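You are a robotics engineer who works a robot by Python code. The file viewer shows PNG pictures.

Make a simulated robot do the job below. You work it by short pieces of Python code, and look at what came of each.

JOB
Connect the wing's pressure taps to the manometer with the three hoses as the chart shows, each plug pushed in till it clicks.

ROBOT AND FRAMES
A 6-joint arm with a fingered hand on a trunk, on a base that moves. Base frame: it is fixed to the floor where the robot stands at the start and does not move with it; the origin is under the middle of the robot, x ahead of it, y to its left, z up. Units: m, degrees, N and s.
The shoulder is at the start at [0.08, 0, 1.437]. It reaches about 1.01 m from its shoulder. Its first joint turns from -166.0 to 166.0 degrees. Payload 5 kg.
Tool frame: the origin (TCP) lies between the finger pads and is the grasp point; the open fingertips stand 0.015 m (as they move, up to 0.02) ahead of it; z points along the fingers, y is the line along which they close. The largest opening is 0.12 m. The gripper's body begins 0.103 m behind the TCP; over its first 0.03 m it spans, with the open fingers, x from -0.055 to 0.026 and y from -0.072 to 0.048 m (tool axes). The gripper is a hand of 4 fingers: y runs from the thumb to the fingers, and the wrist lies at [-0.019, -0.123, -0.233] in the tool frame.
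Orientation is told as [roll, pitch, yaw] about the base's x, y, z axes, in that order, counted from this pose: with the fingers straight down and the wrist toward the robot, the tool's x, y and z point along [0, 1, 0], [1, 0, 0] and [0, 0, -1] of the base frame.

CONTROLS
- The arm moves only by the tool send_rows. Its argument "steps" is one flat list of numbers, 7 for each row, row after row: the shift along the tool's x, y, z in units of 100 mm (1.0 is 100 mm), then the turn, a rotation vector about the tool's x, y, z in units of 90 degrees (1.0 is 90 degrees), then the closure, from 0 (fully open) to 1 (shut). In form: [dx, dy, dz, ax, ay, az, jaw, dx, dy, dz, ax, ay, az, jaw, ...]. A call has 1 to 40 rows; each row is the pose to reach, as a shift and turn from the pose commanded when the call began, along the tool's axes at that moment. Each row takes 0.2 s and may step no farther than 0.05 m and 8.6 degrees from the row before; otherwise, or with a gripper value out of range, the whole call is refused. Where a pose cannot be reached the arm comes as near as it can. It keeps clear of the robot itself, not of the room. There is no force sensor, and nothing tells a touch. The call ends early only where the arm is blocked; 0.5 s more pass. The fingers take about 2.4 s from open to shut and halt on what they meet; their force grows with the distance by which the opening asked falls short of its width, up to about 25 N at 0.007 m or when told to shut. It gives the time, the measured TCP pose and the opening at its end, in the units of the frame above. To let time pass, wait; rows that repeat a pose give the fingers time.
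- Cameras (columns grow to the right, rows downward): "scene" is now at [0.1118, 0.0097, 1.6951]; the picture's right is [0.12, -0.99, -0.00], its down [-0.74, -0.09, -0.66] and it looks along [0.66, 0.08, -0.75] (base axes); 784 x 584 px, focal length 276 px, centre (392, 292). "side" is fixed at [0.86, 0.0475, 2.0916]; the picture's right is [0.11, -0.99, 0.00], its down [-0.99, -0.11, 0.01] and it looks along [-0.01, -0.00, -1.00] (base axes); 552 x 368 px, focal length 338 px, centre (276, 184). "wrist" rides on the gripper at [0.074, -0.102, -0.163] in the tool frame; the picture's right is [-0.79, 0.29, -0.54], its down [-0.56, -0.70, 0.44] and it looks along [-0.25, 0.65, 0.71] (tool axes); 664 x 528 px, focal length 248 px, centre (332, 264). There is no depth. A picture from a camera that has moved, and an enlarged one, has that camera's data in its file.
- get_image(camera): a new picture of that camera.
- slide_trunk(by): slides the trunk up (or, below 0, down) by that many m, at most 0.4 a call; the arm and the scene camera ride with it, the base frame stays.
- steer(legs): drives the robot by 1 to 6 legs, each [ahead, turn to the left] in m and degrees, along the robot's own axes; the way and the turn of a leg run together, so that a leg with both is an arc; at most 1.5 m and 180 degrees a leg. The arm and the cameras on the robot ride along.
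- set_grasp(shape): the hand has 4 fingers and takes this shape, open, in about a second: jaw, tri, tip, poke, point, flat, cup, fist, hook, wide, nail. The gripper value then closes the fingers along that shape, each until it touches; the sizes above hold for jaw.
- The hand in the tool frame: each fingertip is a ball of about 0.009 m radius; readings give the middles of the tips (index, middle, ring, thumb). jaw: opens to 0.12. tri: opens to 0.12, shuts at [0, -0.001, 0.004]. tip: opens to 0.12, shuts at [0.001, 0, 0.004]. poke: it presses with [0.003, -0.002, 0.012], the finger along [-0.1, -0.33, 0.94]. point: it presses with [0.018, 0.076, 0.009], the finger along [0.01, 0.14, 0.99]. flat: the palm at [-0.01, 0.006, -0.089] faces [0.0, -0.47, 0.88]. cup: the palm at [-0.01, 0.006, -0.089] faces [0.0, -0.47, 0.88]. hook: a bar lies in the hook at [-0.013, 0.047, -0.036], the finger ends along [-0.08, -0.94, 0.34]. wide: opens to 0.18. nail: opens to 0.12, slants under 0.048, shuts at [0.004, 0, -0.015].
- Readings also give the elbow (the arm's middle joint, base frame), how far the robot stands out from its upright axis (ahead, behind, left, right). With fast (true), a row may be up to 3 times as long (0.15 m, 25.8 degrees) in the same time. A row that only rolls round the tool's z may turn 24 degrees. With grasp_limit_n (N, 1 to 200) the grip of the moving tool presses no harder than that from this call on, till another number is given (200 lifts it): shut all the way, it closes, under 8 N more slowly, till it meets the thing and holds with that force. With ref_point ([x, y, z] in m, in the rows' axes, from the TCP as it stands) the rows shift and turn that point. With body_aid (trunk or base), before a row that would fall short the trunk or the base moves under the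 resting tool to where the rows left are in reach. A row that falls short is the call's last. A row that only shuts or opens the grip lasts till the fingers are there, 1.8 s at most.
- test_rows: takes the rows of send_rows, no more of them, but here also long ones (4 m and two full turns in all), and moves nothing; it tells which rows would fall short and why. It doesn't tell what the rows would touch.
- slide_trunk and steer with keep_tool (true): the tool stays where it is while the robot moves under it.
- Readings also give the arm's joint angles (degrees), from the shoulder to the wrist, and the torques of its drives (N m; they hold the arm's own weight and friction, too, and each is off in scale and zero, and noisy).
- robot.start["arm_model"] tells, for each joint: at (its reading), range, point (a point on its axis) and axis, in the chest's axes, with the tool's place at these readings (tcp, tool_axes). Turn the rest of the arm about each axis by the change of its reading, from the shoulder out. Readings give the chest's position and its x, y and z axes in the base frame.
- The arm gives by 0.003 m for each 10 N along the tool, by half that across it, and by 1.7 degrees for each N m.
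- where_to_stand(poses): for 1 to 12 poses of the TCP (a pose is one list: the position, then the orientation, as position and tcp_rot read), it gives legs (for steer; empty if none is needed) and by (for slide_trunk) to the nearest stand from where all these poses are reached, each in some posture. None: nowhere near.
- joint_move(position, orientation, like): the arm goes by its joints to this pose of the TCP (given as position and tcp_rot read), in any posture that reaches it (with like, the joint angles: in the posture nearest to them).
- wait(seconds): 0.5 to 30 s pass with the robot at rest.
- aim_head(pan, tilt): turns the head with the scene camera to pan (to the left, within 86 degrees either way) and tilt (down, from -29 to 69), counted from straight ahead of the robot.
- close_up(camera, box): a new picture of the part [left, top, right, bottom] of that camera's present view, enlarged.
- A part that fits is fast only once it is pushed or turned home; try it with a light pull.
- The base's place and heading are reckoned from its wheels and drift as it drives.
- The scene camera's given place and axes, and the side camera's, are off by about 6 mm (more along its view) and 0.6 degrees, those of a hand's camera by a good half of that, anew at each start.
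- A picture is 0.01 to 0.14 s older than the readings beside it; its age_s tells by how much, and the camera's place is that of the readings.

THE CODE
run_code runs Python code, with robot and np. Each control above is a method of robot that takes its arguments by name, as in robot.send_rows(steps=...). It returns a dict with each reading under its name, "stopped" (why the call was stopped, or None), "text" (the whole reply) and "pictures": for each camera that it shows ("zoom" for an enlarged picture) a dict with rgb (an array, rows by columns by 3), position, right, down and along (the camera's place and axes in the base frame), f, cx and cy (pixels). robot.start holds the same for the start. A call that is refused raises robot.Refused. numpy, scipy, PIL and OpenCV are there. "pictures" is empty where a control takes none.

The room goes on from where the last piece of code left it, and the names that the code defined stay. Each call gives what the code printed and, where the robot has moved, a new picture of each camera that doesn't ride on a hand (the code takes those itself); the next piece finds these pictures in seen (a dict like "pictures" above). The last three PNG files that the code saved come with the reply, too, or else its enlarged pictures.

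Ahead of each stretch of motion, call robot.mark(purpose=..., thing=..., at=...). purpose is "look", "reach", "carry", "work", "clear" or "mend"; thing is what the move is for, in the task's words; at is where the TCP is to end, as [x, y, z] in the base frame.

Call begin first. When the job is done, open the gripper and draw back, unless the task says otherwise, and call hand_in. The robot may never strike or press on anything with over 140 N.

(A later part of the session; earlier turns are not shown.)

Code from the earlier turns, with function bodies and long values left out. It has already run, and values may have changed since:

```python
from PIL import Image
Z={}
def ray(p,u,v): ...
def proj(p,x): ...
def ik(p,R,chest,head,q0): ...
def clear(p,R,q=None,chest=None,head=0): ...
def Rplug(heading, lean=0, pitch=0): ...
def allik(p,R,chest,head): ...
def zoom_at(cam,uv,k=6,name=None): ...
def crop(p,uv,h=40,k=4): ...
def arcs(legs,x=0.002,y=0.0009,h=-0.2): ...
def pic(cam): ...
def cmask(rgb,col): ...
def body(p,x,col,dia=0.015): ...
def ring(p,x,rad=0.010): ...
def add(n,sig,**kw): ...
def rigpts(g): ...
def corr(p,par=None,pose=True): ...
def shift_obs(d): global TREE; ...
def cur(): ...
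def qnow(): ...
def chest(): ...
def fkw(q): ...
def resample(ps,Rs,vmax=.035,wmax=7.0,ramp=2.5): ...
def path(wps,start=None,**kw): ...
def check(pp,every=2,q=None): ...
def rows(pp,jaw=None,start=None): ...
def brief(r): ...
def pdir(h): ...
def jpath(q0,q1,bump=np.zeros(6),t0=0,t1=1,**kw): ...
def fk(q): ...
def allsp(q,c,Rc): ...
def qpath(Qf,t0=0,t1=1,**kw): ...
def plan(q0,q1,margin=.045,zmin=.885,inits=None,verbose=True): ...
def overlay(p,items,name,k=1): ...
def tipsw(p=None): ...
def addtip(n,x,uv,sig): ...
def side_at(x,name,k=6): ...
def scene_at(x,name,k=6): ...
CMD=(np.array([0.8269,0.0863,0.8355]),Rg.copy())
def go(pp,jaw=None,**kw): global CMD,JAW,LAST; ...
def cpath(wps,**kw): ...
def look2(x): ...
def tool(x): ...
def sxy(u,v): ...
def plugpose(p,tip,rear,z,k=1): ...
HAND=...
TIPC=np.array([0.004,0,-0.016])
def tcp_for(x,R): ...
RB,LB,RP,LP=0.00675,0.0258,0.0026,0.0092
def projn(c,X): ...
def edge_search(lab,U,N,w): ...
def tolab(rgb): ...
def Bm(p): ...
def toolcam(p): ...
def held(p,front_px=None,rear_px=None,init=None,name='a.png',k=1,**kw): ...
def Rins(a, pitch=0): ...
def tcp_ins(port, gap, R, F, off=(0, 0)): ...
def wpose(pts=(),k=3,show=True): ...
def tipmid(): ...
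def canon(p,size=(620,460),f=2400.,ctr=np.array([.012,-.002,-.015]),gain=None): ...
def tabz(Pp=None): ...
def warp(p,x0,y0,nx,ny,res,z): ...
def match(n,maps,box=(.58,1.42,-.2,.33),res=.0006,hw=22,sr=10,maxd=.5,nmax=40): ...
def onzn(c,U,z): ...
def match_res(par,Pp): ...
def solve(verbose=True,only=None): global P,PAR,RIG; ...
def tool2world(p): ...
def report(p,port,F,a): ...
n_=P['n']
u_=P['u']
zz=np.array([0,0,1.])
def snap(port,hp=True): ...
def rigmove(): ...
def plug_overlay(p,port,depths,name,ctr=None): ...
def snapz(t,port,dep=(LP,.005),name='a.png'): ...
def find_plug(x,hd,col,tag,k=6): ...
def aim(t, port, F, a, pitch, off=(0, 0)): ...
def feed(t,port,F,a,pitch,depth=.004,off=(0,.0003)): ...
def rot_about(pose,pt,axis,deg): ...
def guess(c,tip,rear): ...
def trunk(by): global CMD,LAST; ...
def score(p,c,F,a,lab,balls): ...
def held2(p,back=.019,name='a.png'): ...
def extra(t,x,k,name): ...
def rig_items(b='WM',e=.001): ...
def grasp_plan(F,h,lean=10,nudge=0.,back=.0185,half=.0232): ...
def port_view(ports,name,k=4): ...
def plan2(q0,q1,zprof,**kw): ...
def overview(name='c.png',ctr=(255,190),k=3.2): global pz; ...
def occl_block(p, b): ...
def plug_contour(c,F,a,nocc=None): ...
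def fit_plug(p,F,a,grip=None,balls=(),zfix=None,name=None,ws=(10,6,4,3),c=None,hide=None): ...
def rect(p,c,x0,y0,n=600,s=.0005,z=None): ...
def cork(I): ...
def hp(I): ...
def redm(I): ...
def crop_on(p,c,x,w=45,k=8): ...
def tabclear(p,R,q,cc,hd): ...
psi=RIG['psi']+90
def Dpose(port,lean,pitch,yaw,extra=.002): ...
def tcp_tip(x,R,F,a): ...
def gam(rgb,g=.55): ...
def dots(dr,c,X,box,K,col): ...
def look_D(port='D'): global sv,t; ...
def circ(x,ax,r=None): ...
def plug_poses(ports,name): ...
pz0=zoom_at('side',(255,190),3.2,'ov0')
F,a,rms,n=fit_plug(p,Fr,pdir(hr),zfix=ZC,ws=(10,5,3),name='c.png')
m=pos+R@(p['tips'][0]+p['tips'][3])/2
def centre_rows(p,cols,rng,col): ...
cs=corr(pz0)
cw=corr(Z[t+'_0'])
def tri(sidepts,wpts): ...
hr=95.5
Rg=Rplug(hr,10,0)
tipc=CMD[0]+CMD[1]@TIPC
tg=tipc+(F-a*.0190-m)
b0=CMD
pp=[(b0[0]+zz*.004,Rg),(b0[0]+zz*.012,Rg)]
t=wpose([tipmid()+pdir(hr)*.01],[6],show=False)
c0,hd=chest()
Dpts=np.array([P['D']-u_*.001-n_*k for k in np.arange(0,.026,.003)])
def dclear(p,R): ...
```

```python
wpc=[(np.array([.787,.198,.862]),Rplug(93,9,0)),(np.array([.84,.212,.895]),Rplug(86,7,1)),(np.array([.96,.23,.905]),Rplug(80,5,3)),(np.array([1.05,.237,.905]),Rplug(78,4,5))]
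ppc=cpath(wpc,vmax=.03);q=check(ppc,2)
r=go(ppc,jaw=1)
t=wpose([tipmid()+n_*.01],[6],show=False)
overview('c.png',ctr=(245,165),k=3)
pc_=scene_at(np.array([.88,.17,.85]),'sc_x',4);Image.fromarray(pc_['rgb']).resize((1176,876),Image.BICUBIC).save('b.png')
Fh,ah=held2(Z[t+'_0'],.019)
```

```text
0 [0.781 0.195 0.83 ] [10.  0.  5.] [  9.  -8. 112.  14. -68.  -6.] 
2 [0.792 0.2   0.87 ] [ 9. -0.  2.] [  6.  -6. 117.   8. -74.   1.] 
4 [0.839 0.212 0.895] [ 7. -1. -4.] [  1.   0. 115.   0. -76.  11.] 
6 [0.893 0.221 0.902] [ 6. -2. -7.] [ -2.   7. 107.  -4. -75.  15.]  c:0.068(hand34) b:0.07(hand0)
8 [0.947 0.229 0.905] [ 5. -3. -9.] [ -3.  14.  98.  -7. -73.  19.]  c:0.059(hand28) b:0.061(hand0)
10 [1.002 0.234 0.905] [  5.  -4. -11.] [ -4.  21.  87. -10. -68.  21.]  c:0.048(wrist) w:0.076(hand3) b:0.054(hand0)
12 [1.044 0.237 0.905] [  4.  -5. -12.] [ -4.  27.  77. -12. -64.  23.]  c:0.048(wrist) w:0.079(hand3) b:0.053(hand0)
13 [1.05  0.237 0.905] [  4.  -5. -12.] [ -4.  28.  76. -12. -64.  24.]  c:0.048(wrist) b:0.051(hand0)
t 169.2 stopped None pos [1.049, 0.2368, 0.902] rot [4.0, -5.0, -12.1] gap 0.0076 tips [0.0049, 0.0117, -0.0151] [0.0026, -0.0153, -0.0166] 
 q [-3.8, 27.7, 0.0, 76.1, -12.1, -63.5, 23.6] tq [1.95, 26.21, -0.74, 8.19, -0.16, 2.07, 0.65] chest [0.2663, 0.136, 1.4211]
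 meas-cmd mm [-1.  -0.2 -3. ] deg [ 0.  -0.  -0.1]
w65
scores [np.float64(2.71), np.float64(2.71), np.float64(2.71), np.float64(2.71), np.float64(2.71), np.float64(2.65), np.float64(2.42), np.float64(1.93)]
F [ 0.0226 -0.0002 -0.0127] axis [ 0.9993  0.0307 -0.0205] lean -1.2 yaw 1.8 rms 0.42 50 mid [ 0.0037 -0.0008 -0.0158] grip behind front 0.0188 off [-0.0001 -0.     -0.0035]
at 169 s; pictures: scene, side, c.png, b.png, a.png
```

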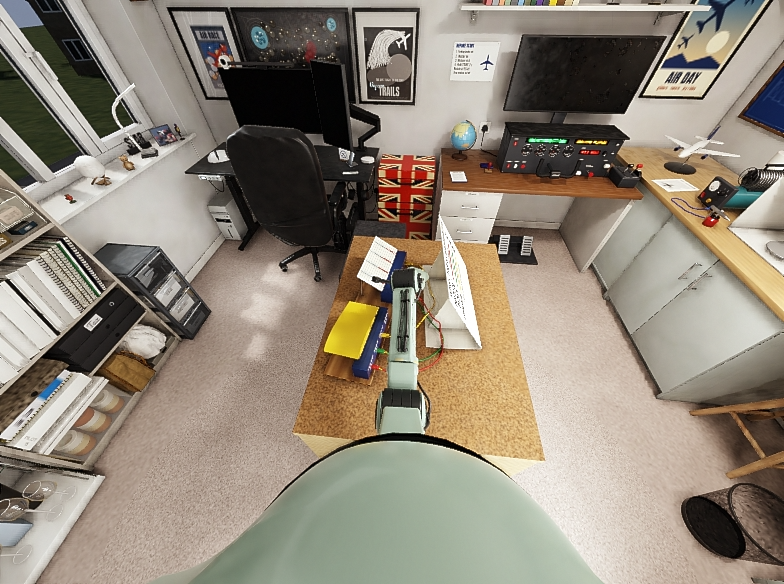

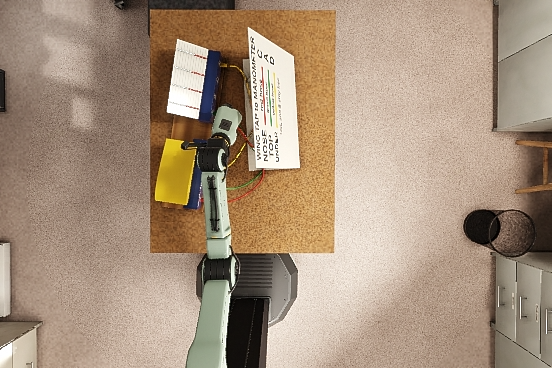

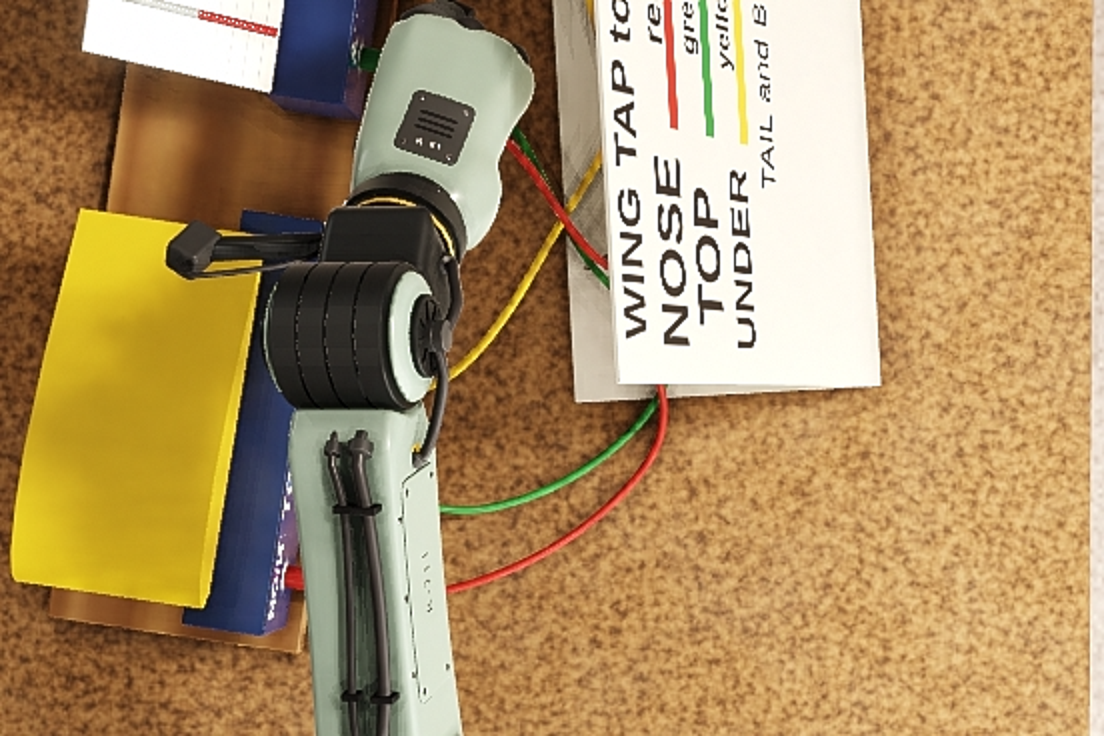

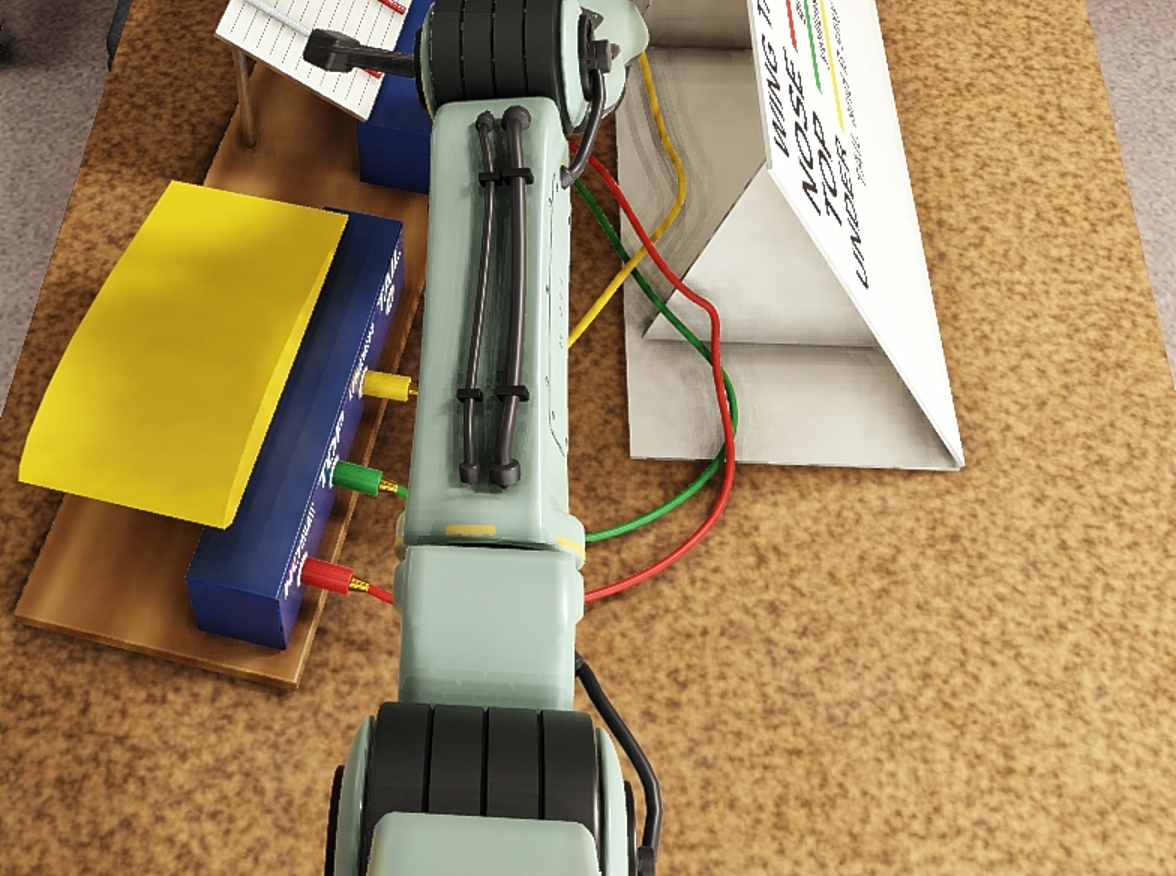

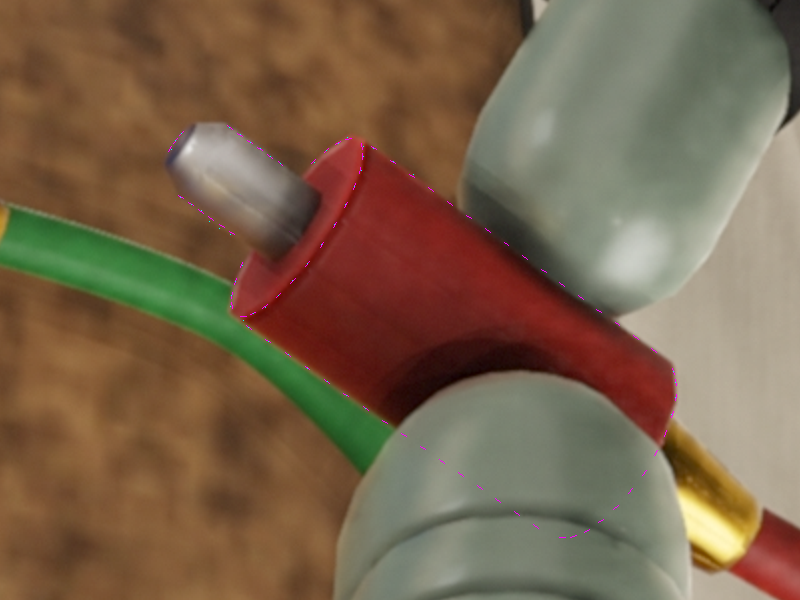

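```python
wpd=[(np.array([1.125,.238,.90]),Rplug(79,3,8))]
ppd=cpath(wpd,vmax=.03);q=check(ppd,2)
cc=np.array([c0[0],c0[1],1.22]);q1,e=ik(*ppd[-1],cc,hd,q);print(q1,tabclear(*ppd[-1],q1,cc,hd),clear(*ppd[-1],q1,cc,hd))
if tabclear(*ppd[-1],q1,cc,hd)>.05:
    r=go(ppd,jaw=1)
    r=robot.slide_trunk(by=-.2,keep_tool=True);LAST=r;brief(r);print((cur()[0]-CMD[0])*1e3, r.get('elbow'))
    t=wpose([tipmid()+n_*.01],[6],show=False)
    overview('c.png',ctr=(245,150),k=2.6)
    Fh,ah=held2(Z[t+'_0'],.019)
```

```text
0 [1.054 0.237 0.905] [  4.  -5. -12.] [ -4.  28.  75. -12. -63.  24.]  c:0.047(wrist) b:0.049(hand0)
2 [1.088 0.238 0.903] [  4.  -7. -12.] [ -3.  33.  66. -13. -58.  24.]  c:0.043(wrist) b:0.045(hand0)
4 [1.121 0.238 0.9  ] [  3.  -8. -11.] [ -3.  38.  56. -15. -51.  25.]  c:0.039(wrist) b:0.043(hand0)
5 [1.125 0.238 0.9  ] [  3.  -8. -11.] [ -3.  39.  54. -15. -51.  25.]  c:0.038(wrist) b:0.042(hand0)
[ -3.2182  46.0317  75.8817 -11.5641 -78.22    18.1092] 0.07384192267249384 {'chart': (0.037, 'wrist'), 'wing': (0.092, 'fore'), 'man': (0.081, 'hand3'), 'blocks': (0.042, 'hand0')}
t 171.1 stopped None pos [1.124, 0.2379, 0.899] rot [3.3, -8.0, -11.1] gap 0.0075 tips [0.0049, 0.0117, -0.0151] [0.0026, -0.0153, -0.0166] 
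 q [-3.3, 38.8, 0.0, 55.0, -14.6, -50.8, 25.3] tq [1.66, 31.02, -0.73, 7.51, -0.4, 2.26, 0.63] chest [0.2663, 0.1361, 1.4211]
 meas-cmd mm [-1.  -0.1 -1. ] deg [ 0.29 -0.06 -0.06]
t 174.7 stopped None pos [1.1229, 0.2382, 0.8995] rot [3.3, -8.1, -11.1] gap 0.0075 tips [0.0049, 0.0117, -0.0151] [0.0026, -0.0153, -0.0166] 
 q [-3.3, 45.4, 0.0, 76.2, -11.5, -77.9, 18.4] tq [1.57, 31.98, -1.08, 7.05, -0.31, 2.38, 0.56] chest [0.2668, 0.1353, 1.2242]
[-2.1  0.2 -0.5] [0.6613, 0.1902, 0.9671]
w66
scores [np.float64(2.26), np.float64(2.25), np.float64(2.25), np.float64(2.25), np.float64(2.25), np.float64(2.24), np.float64(2.24), np.float64(1.77)]
F [ 0.0219  0.0006 -0.0094] axis [0.9943 0.0498 0.0948] lean 5.4 yaw 2.9 rms 0.64 51 mid [ 0.0037 -0.0008 -0.0158] grip behind front 0.0188 off [ 0.0005 -0.0005 -0.0047]
at 176 s; pictures: scene, side, c.png, a.png
```

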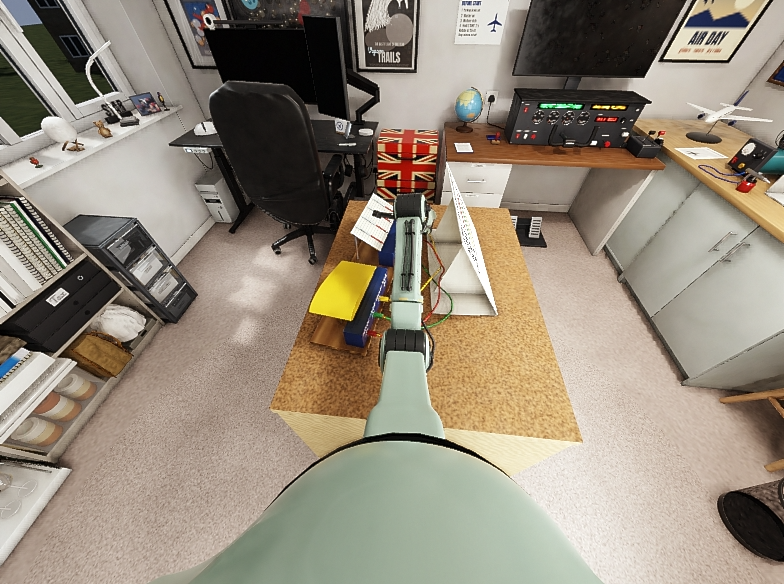

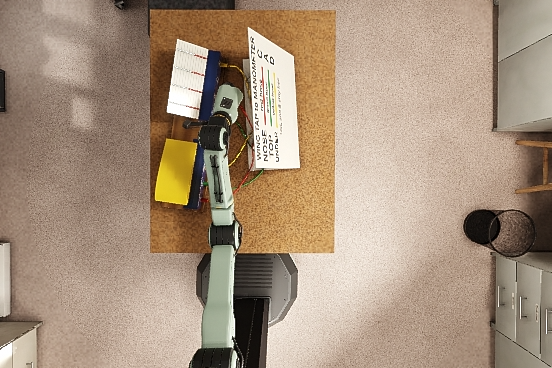

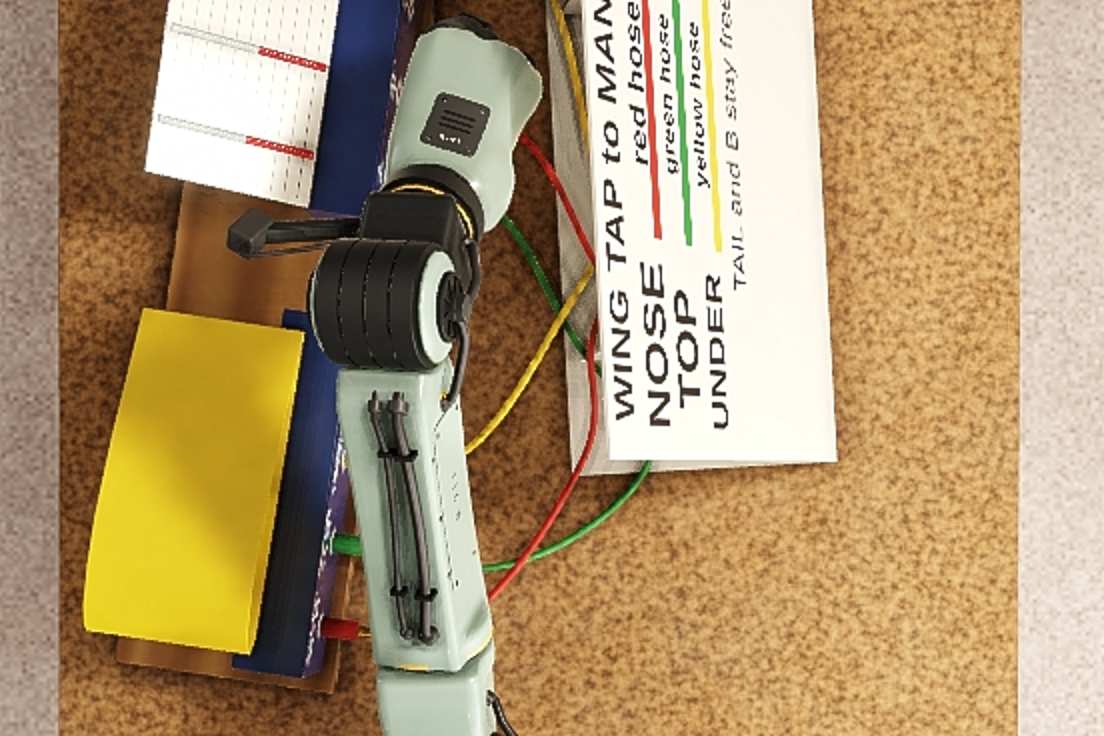

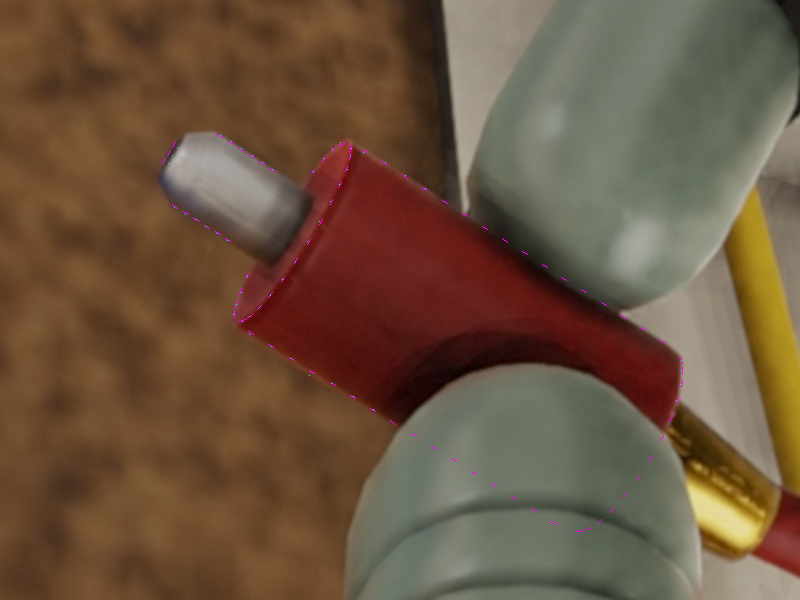

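```python
PC=P['C']-u_*.001
bias=np.array([-.0016,-.001,-.001])
Rd=Rplug(psi-2,11,10);ap=ah+np.array([0,.03,.06]);ap/=np.linalg.norm(ap);Fp=Fh-ah*.0188+ap*.0188+[0,0,.0005]
pt=tcp_tip(PC-n_*.0075,Rd,Fp,ap)-bias
wpe=[(np.array([1.168,.243,.886]),Rplug(82,6,9)),(pt-n_*.005+zz*.006-u_*.006,Rplug(psi-3,10,10)),(pt,Rd)]
ppe=cpath(wpe,vmax=.024);check(ppe,1);print([round(dclear(*x),3) for x in ppe])
tx=robot.test_rows(steps=rows(ppe,1,CMD))['text'];print(tx)
if 'every row is in reach' in tx and min(clear(*x,ik(*x,*chest(),qnow())[0],*chest())['chart'][0] for x in ppe)>-.008:
    r=go(ppe,jaw=1)
    look_D('C')
    Fh,ah=held2(Z[t+'_0'],.019,name='c.png');d,aw=report(Z[t],'C',Fh,ah)
```

```text
0 [1.129 0.238 0.899] [  3.  -8. -11.] [ -3.  46.  75. -11. -77.  18.]  c:0.035(wrist) b:0.042(hand0)
1 [1.142 0.239 0.897] [  4.  -8. -10.] [ -3.  47.  71. -10. -74.  18.]  c:0.028(wrist) m:0.079(hand3) b:0.04(hand0)
2 [1.161 0.242 0.89 ] [ 5. -9. -9.] [ -2.  49.  66.  -7. -70.  17.]  c:0.016(wrist) m:0.077(hand0) b:0.036(hand0)
3 [1.178 0.245 0.877] [ 7. -9. -7.] [ -1.  51.  60.  -4. -64.  15.]  c:0.004(wrist) m:0.075(hand0) b:0.033(hand0)
4 [1.191 0.248 0.861] [  9. -10.  -6.] [ -0.  52.  54.  -1. -59.  14.]  c:-0.001(wrist) m:0.071(hand6) b:0.033(hand6)
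5 [1.199 0.253 0.853] [ 11. -10.  -5.] [  0.  54.  49.   2. -55.  12.]  c:0.001(wrist) m:0.068(hand6) b:0.028(hand6)
6 [1.202 0.255 0.85 ] [ 11. -10.  -4.] [  0.  54.  47.   3. -54.  11.]  c:0.001(wrist) m:0.066(hand6) b:0.026(hand6)
[np.float64(0.103), np.float64(0.091), np.float64(0.072), np.float64(0.051), np.float64(0.032), np.float64(0.019), np.float64(0.015)]
every row is in reach
fingertips at the last pose, as now bent (base frame): [[1.21, 0.257, 0.866], [1.185, 0.231, 0.913], [1.179, 0.209, 0.917], [1.183, 0.256, 0.863]]
t 178.3 stopped None pos [1.2007, 0.2557, 0.8486] rot [11.2, -10.1, -4.1] gap 0.0073 tips [0.0049, 0.0117, -0.0151] [0.0026, -0.0153, -0.0166] 
 q [0.3, 54.0, 0.0, 47.8, 2.7, -53.7, 11.3] tq [2.01, 35.23, -0.69, 8.3, 0.34, 2.64, 0.54] chest [0.2666, 0.1355, 1.2242]
 meas-cmd mm [-1.3  0.7 -1.4] deg [ 0.19 -0.11  0.04]
w67
w67 6 ncc 0.96 mean [1.19 0.3 ] sd [0.03 0.07]
scores [np.float64(2.05), np.float64(2.05), np.float64(2.04), np.float64(2.04), np.float64(2.04), np.float64(2.04), np.float64(2.04), np.float64(1.86)]
F [ 0.0221  0.0003 -0.009 ] axis [0.9866 0.0669 0.149 ] lean 8.6 yaw 3.8 rms 0.72 52 mid [ 0.0037 -0.0008 -0.0158] grip behind front 0.0192 off [ 0.0006  0.0002 -0.004 ]
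C pin tip: along row -1.4 up 0.8 gap 6.2 mm; axis yaw -5.3 pitch 3.2  tool-cmd [-0.7  0.1 -1.4]
at 178 s; pictures: scene, side, b.png, a.png, c.png
```

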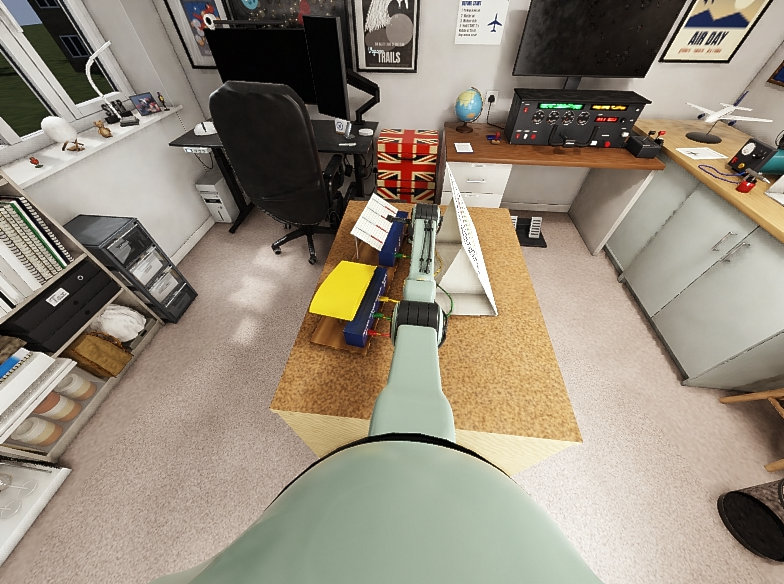

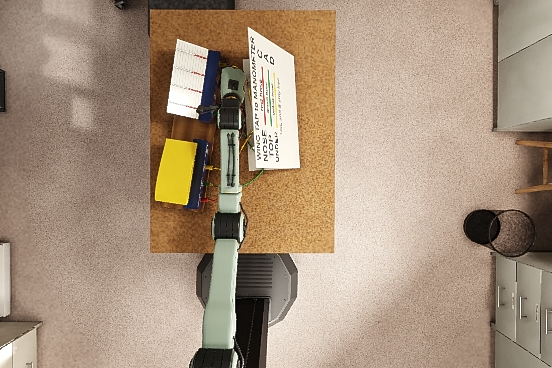

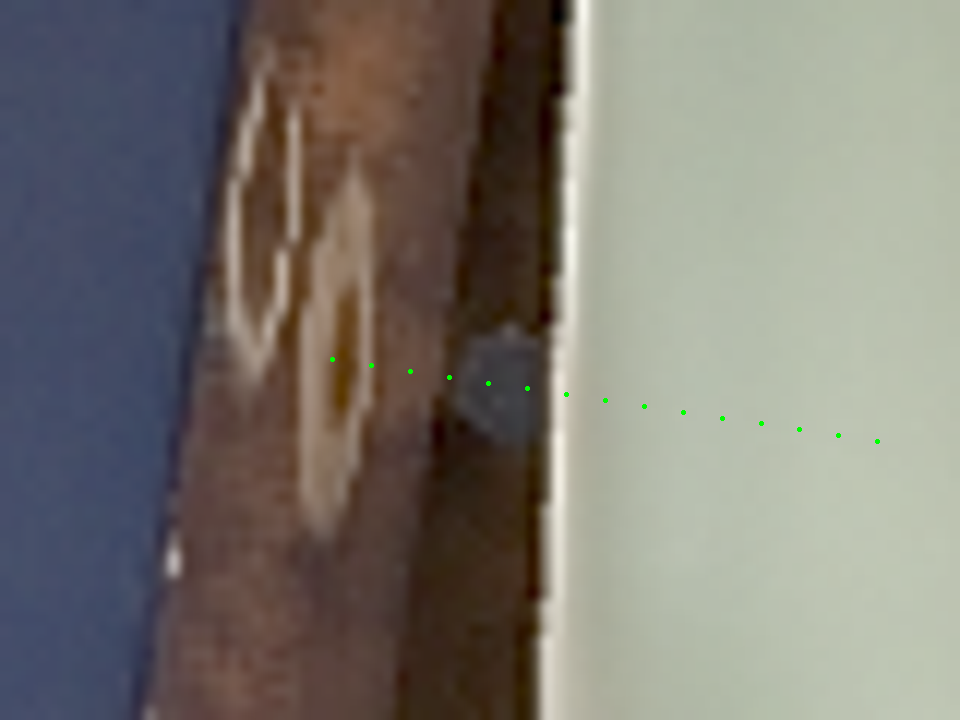

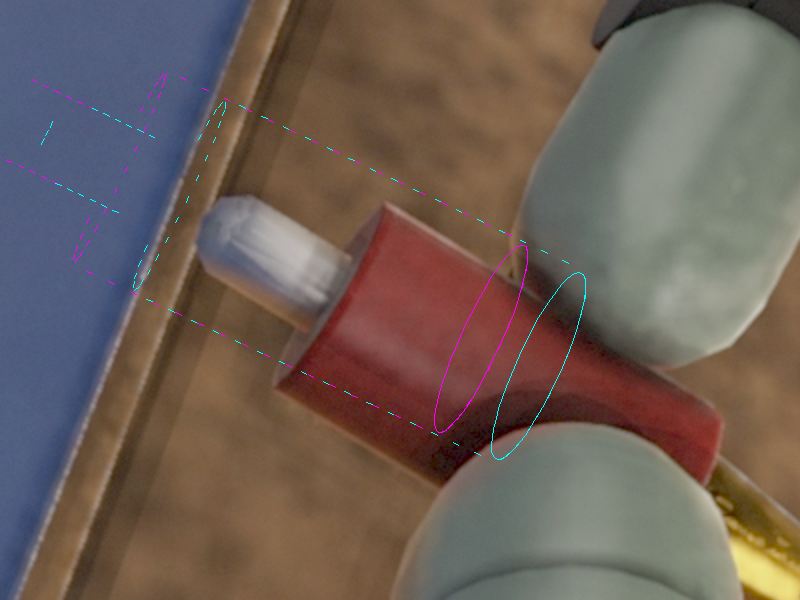

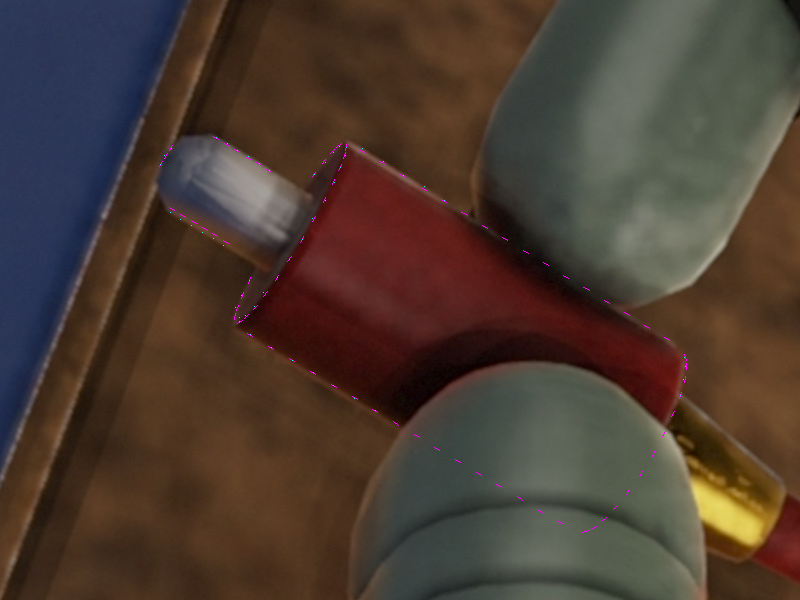

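```python
base=CMD;tipw=base[0]+base[1]@(Fh+ah*LP);cor=u_*.0002+zz*.0003
pp=[]
for d_,w in ((.002,.6),(.0052,1),(.0086,1)):
    x=rot_about(base,tipw,u_,-2.4*w);x=rot_about(x,tipw,zz,2*w)
    pp.append((x[0]+cor*w+n_*d_,x[1]))
check(pp,1)
robot.mark(purpose='work',thing='red plug into C',at=[float(x) for x in pp[-1][0]+n_*.007])
r=go(pp,jaw=1)
look_D('C')
Fh,ah=held(Z[t+'_0'],init=(Fh,ah),ws=(15,8,4,3),name='c.png',hide=occl_block(Z[t+'_0'],'M'));d,aw=report(Z[t],'C',Fh,ah)
```

```text
0 [1.203 0.257 0.851] [ 10. -10.  -3.] [  0.  55.  47.   2. -54.  10.]  c:0.003(wrist) m:0.065(hand6) b:0.025(hand6)
1 [1.203 0.26  0.852] [  9. -10.  -2.] [ -0.  55.  46.   2. -54.   9.]  c:0.005(wrist) m:0.062(hand6) b:0.021(hand16)
2 [1.204 0.263 0.852] [  9. -10.  -2.] [ -1.  56.  46.   2. -53.   9.]  c:0.008(wrist) m:0.058(hand6) b:0.018(hand16)
t 179.2 stopped None pos [1.2027, 0.2624, 0.8504] rot [8.8, -10.2, -1.7] gap 0.0073 tips [0.0049, 0.0117, -0.0151] [0.0026, -0.0153, -0.0166] 
 q [-0.5, 55.1, 0.0, 46.2, 1.9, -53.5, 9.2] tq [0.6, 35.8, -0.89, 8.3, 0.6, 2.81, 0.58] chest [0.2663, 0.1351, 1.2242]
 meas-cmd mm [-0.9 -0.7 -1.2] deg [ 0.23 -0.13  0.02]
w68
w68 7 ncc 0.95 mean [ 0.38 -0.81] sd [0.02 0.06]
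F [ 0.0215  0.0005 -0.0081] axis [0.9853 0.0775 0.1522] lean 8.8 yaw 4.4 rms 0.47 34 mid [ 0.0037 -0.0008 -0.0158] grip behind front 0.0187 off [ 0.0007  0.0001 -0.0049]
C pin tip: along row -0.7 up 1.0 gap -0.2 mm; axis yaw -3.9 pitch 0.8  tool-cmd [-0.8 -1.5 -0.6]
at 179 s; pictures: scene, side, b.png, a.png, c.png
```

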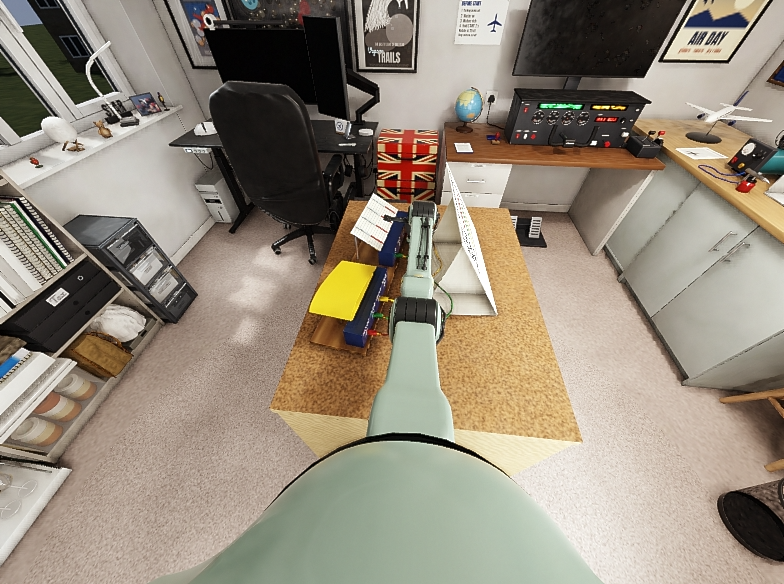

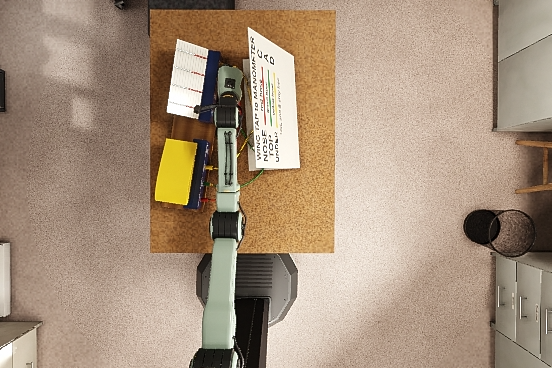

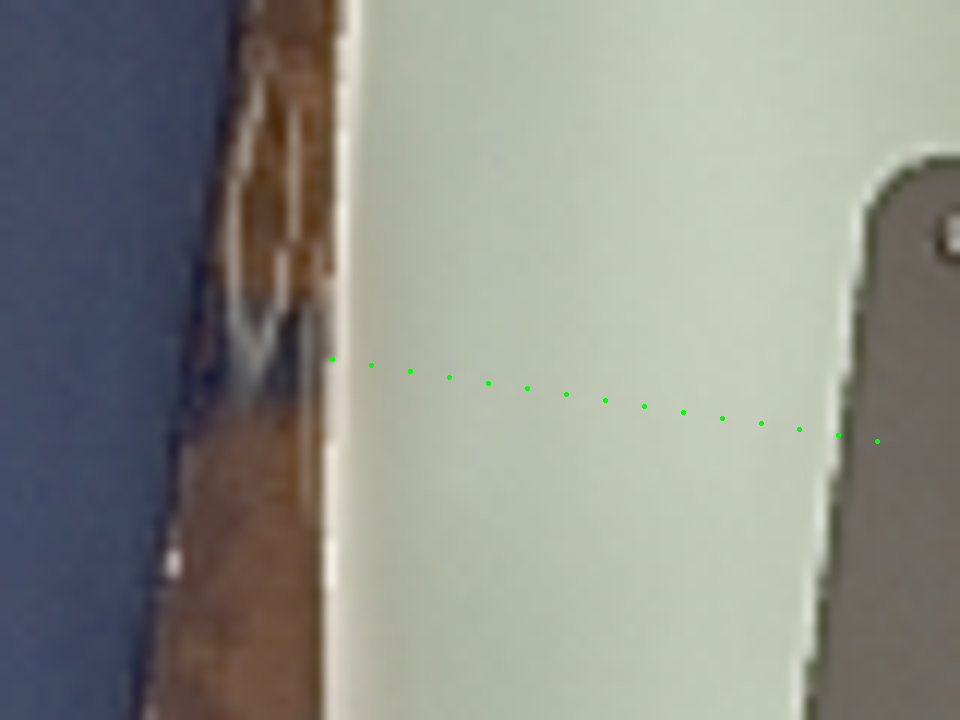

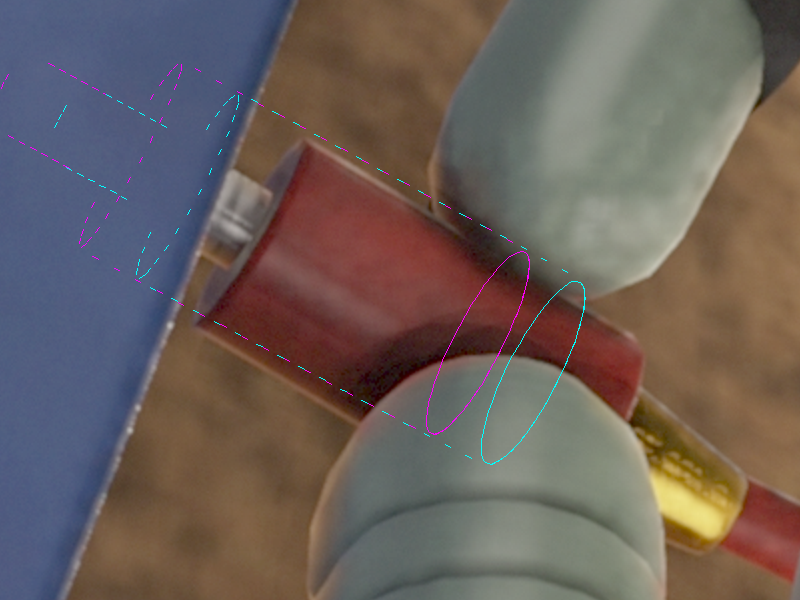

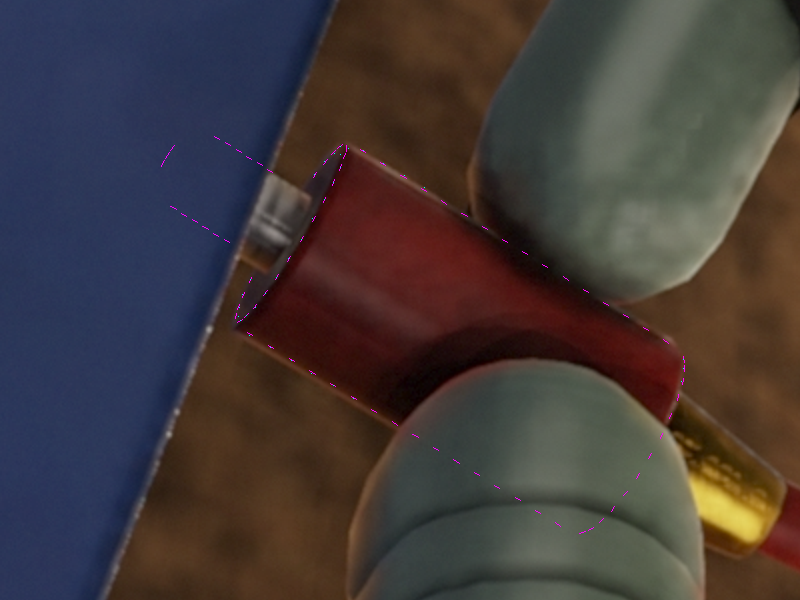

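```python
b0=CMD
r=go([(b0[0]+n_*.003+u_*.0002,b0[1])],jaw=1)
look_D('C')
Fh,ah=held(Z[t+'_0'],init=(Fh,ah),ws=(15,8,4,3),name='c.png',hide=occl_block(Z[t+'_0'],'M'));d,aw=report(Z[t],'C',Fh,ah)
```

```text
t 179.9 stopped None pos [1.2019, 0.2659, 0.8509] rot [8.9, -10.2, -1.8] gap 0.0073 tips [0.0049, 0.0117, -0.0151] [0.0018, -0.0146, -0.0178] 
 q [-0.7, 55.1, 0.0, 46.3, 1.7, -53.5, 9.6] tq [-2.02, 35.32, -0.65, 7.74, 0.91, 2.72, 0.68] chest [0.2666, 0.1348, 1.2242]
 meas-cmd mm [-2.  -0.2 -0.7] deg [ 0.33 -0.14 -0.06]
w69
w69 6 ncc 0.98 mean [ 0.67 -1.24] sd [0.02 0.03]
F [ 0.0201  0.002  -0.0057] axis [0.9592 0.1385 0.2464] lean 14.4 yaw 8.0 rms 0.26 18 mid [ 0.0033 -0.0004 -0.0164] grip behind front 0.0191 off [ 0.0015  0.0001 -0.0061]
C pin tip: along row 1.6 up -2.1 gap -1.7 mm; axis yaw -8.4 pitch -4.0  tool-cmd [-1.4 -2.  -0.7]
at 180 s; pictures: scene, side, b.png, a.png, c.png
```

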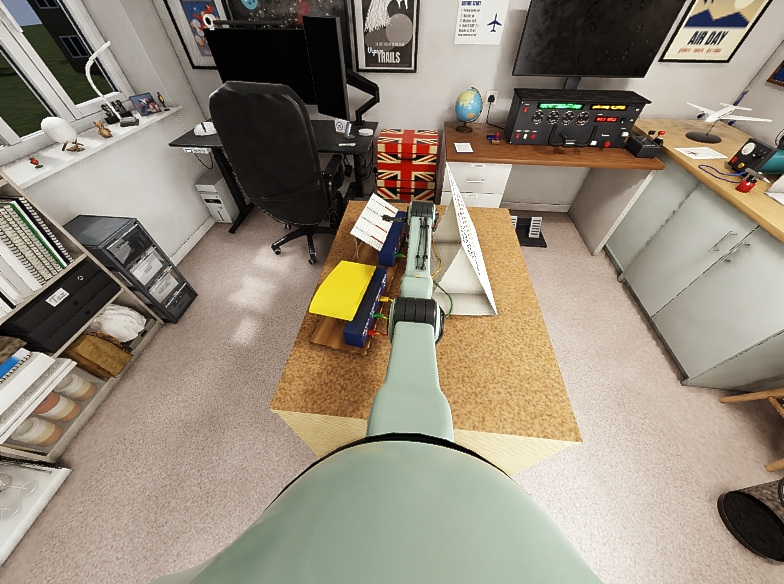

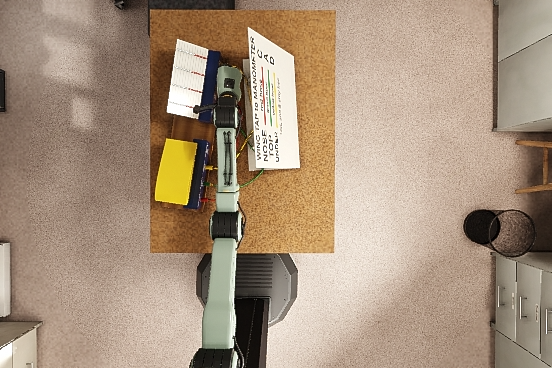

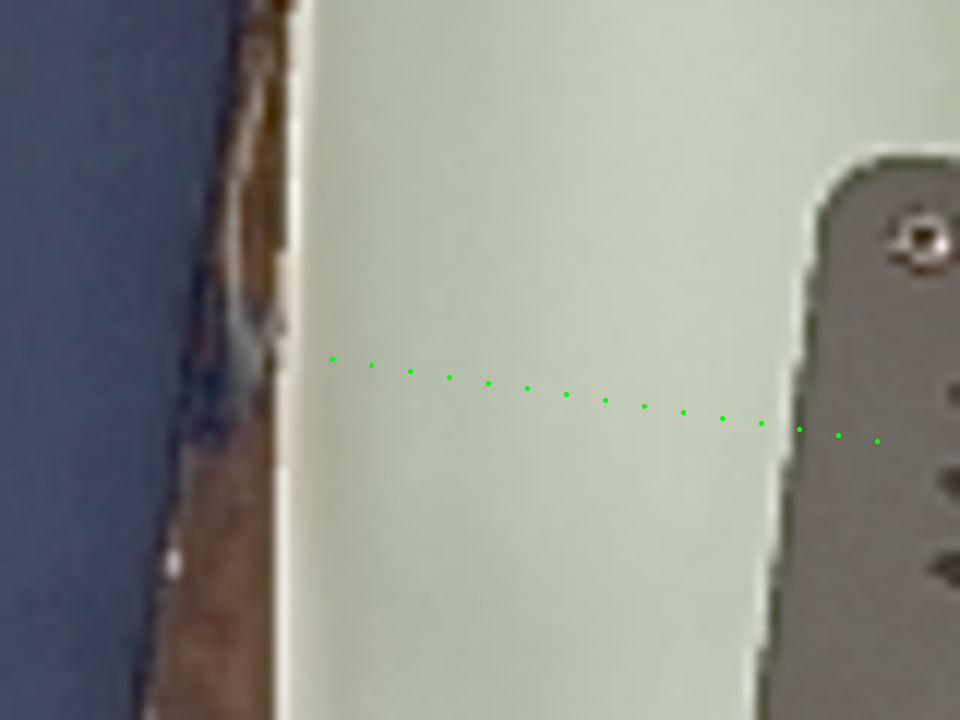

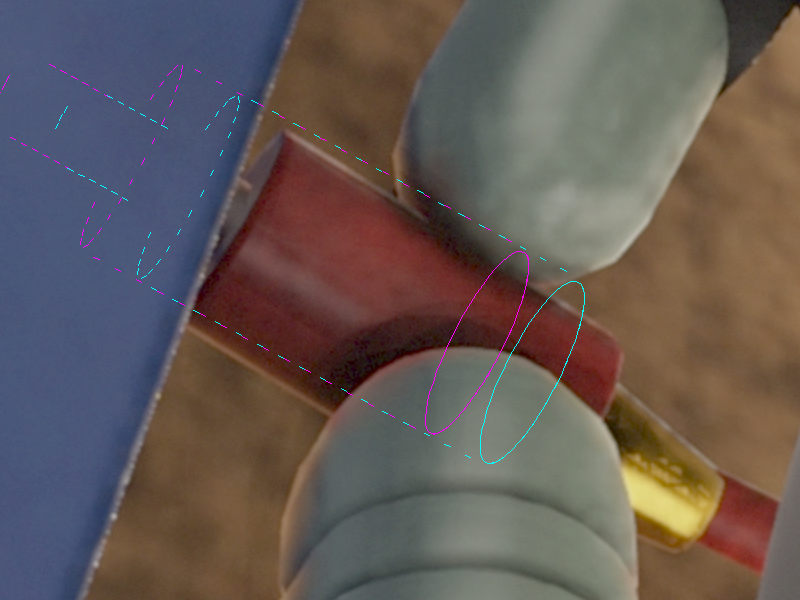

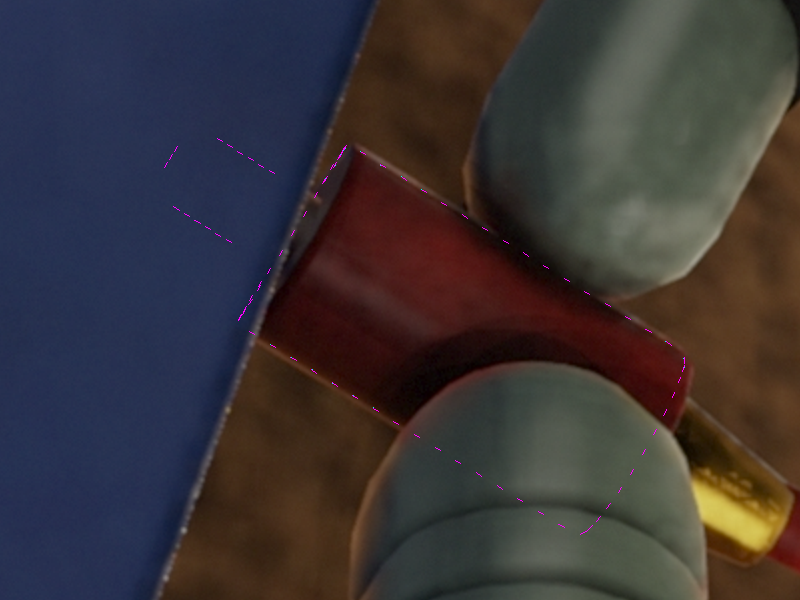

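```python
base=CMD;pv=PC+np.array([.0015,.001,.0007])
pp=[]
for d_,yw in ((.0005,1),(.0035,1.8),(.0078,1.8),(.012,1.8),(.0158,1.8)):
    p_,R_=rot_about(base,pv,zz,yw)
    pp.append((p_+n_*d_,R_))
check(pp,2);print([round(dclear(*x),3) for x in pp])
robot.mark(purpose='work',thing='red plug into C',at=[float(x) for x in pp[-1][0]])
r=go(pp,jaw=1,grasp_limit_n=25)
look_D('C')
```

```text
0 [1.204 0.267 0.852] [  9. -10.  -1.] [ -1.  56.  45.   2. -53.   8.]  c:0.008(wrist) m:0.054(hand18) b:0.014(hand16)
2 [1.205 0.274 0.852] [  9. -10.   0.] [ -1.  57.  44.   3. -53.   8.]  c:0.013(wrist) m:0.046(hand18) b:0.006(hand16)
4 [1.205 0.282 0.852] [  9. -10.   0.] [ -2.  57.  43.   2. -52.   8.]  c:0.019(wrist) m:0.038(hand18) b:-0.002(hand16)
[np.float64(0.011), np.float64(0.011), np.float64(0.011), np.float64(0.011), np.float64(0.011)]
t 181.1 stopped None pos [1.2053, 0.2724, 0.8533] rot [9.0, -10.3, -0.4] gap 0.0046 tips [0.0042, 0.0122, -0.0144] [-0.0004, -0.013, -0.0169] 
 q [-1.1, 56.0, 0.0, 44.5, 2.8, -52.6, 8.2] tq [-15.28, 34.85, -0.65, 7.96, 3.74, 2.57, 1.05] chest [0.2665, 0.1341, 1.2246]
 meas-cmd mm [ 0.1 -9.5  1.7] deg [ 0.43 -0.23 -0.44]
w70
w70 9 ncc 0.97 mean [-0.15 -0.51] sd [0.04 0.05]
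at 181 s; pictures: scene, side, b.png, a.png
```

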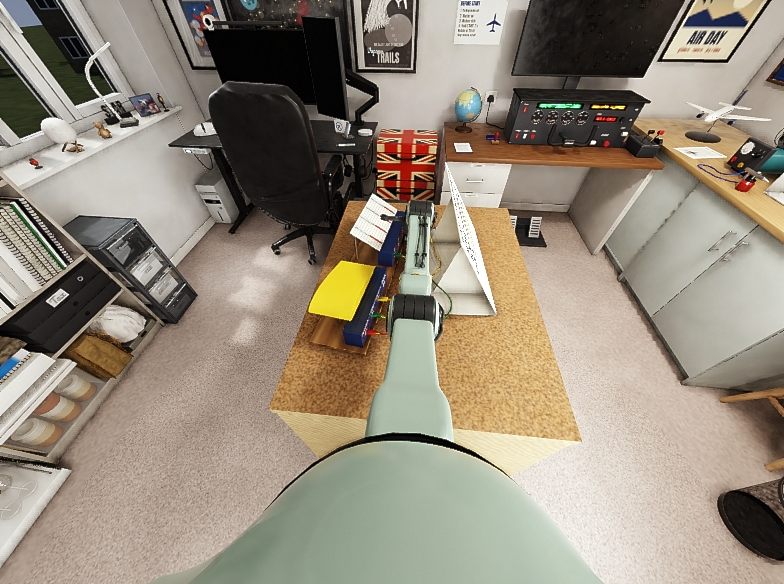

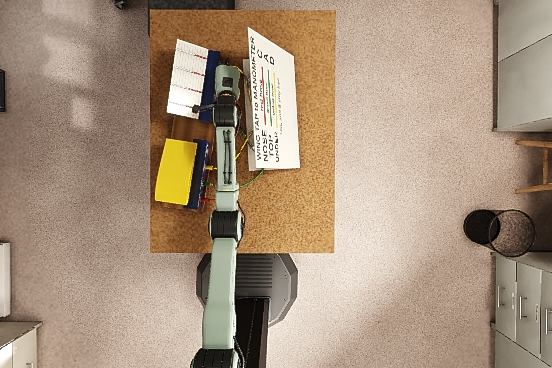

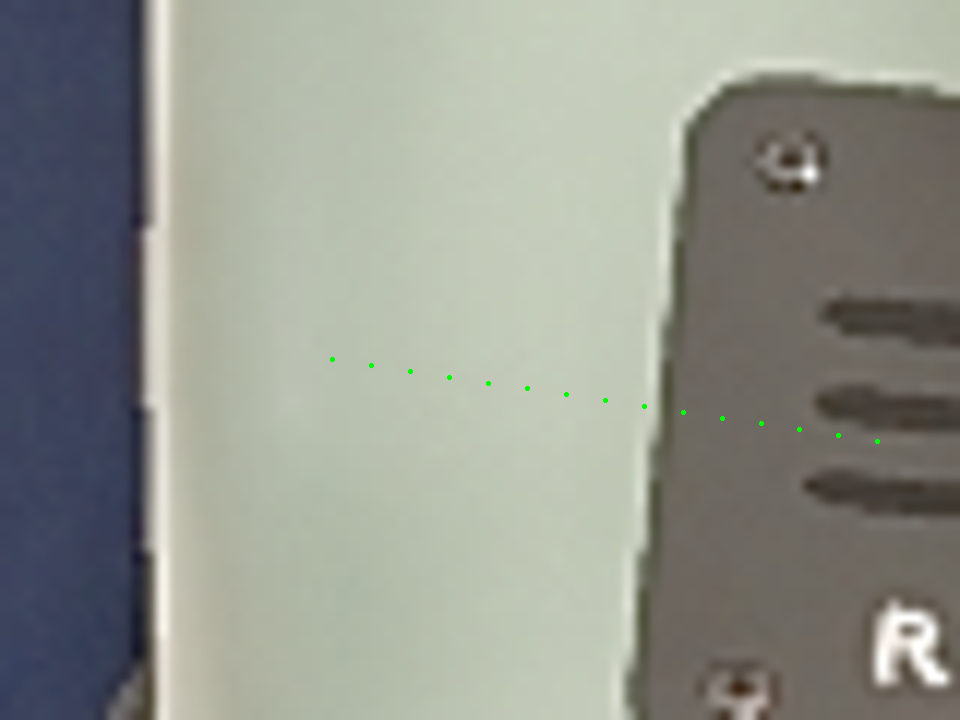

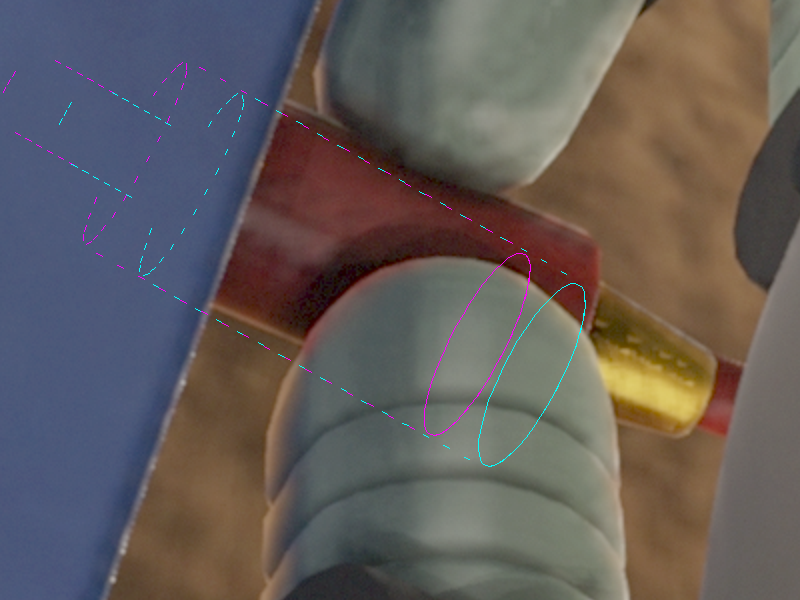

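```python
base=CMD;pv2=pv+n_*.009
pp=[]
for w in (.5,1):
    p_,R_=rot_about(base,pv2,zz,-5.5*w)
    pp.append((p_+(-u_*.0008-zz*.0022+n_*.001)*w,R_))
print((pp[-1][0]-base[0])*1e3)
r=go(pp,jaw=1)
look_D('C')
```

```text
[-2.5534  1.0304 -2.2   ]
t 182.0 stopped None pos [1.2032, 0.2761, 0.8504] rot [8.7, -10.3, -5.6] gap 0.0046 tips [0.0042, 0.0122, -0.0144] [-0.0004, -0.0133, -0.0169] 
 q [-2.6, 55.0, 0.0, 46.4, -3.8, -53.6, 16.6] tq [-12.24, 33.5, -0.92, 6.49, 2.85, 1.75, 0.91] chest [0.2669, 0.1346, 1.2247]
 meas-cmd mm [ 0.5 -6.8  1. ] deg [ 0.11 -0.24 -0.2 ]
w71
w71 4 ncc 0.96 mean [ 0.23 -0.32] sd [0.06 0.04]
at 182 s; pictures: scene, side, b.png, a.png
```

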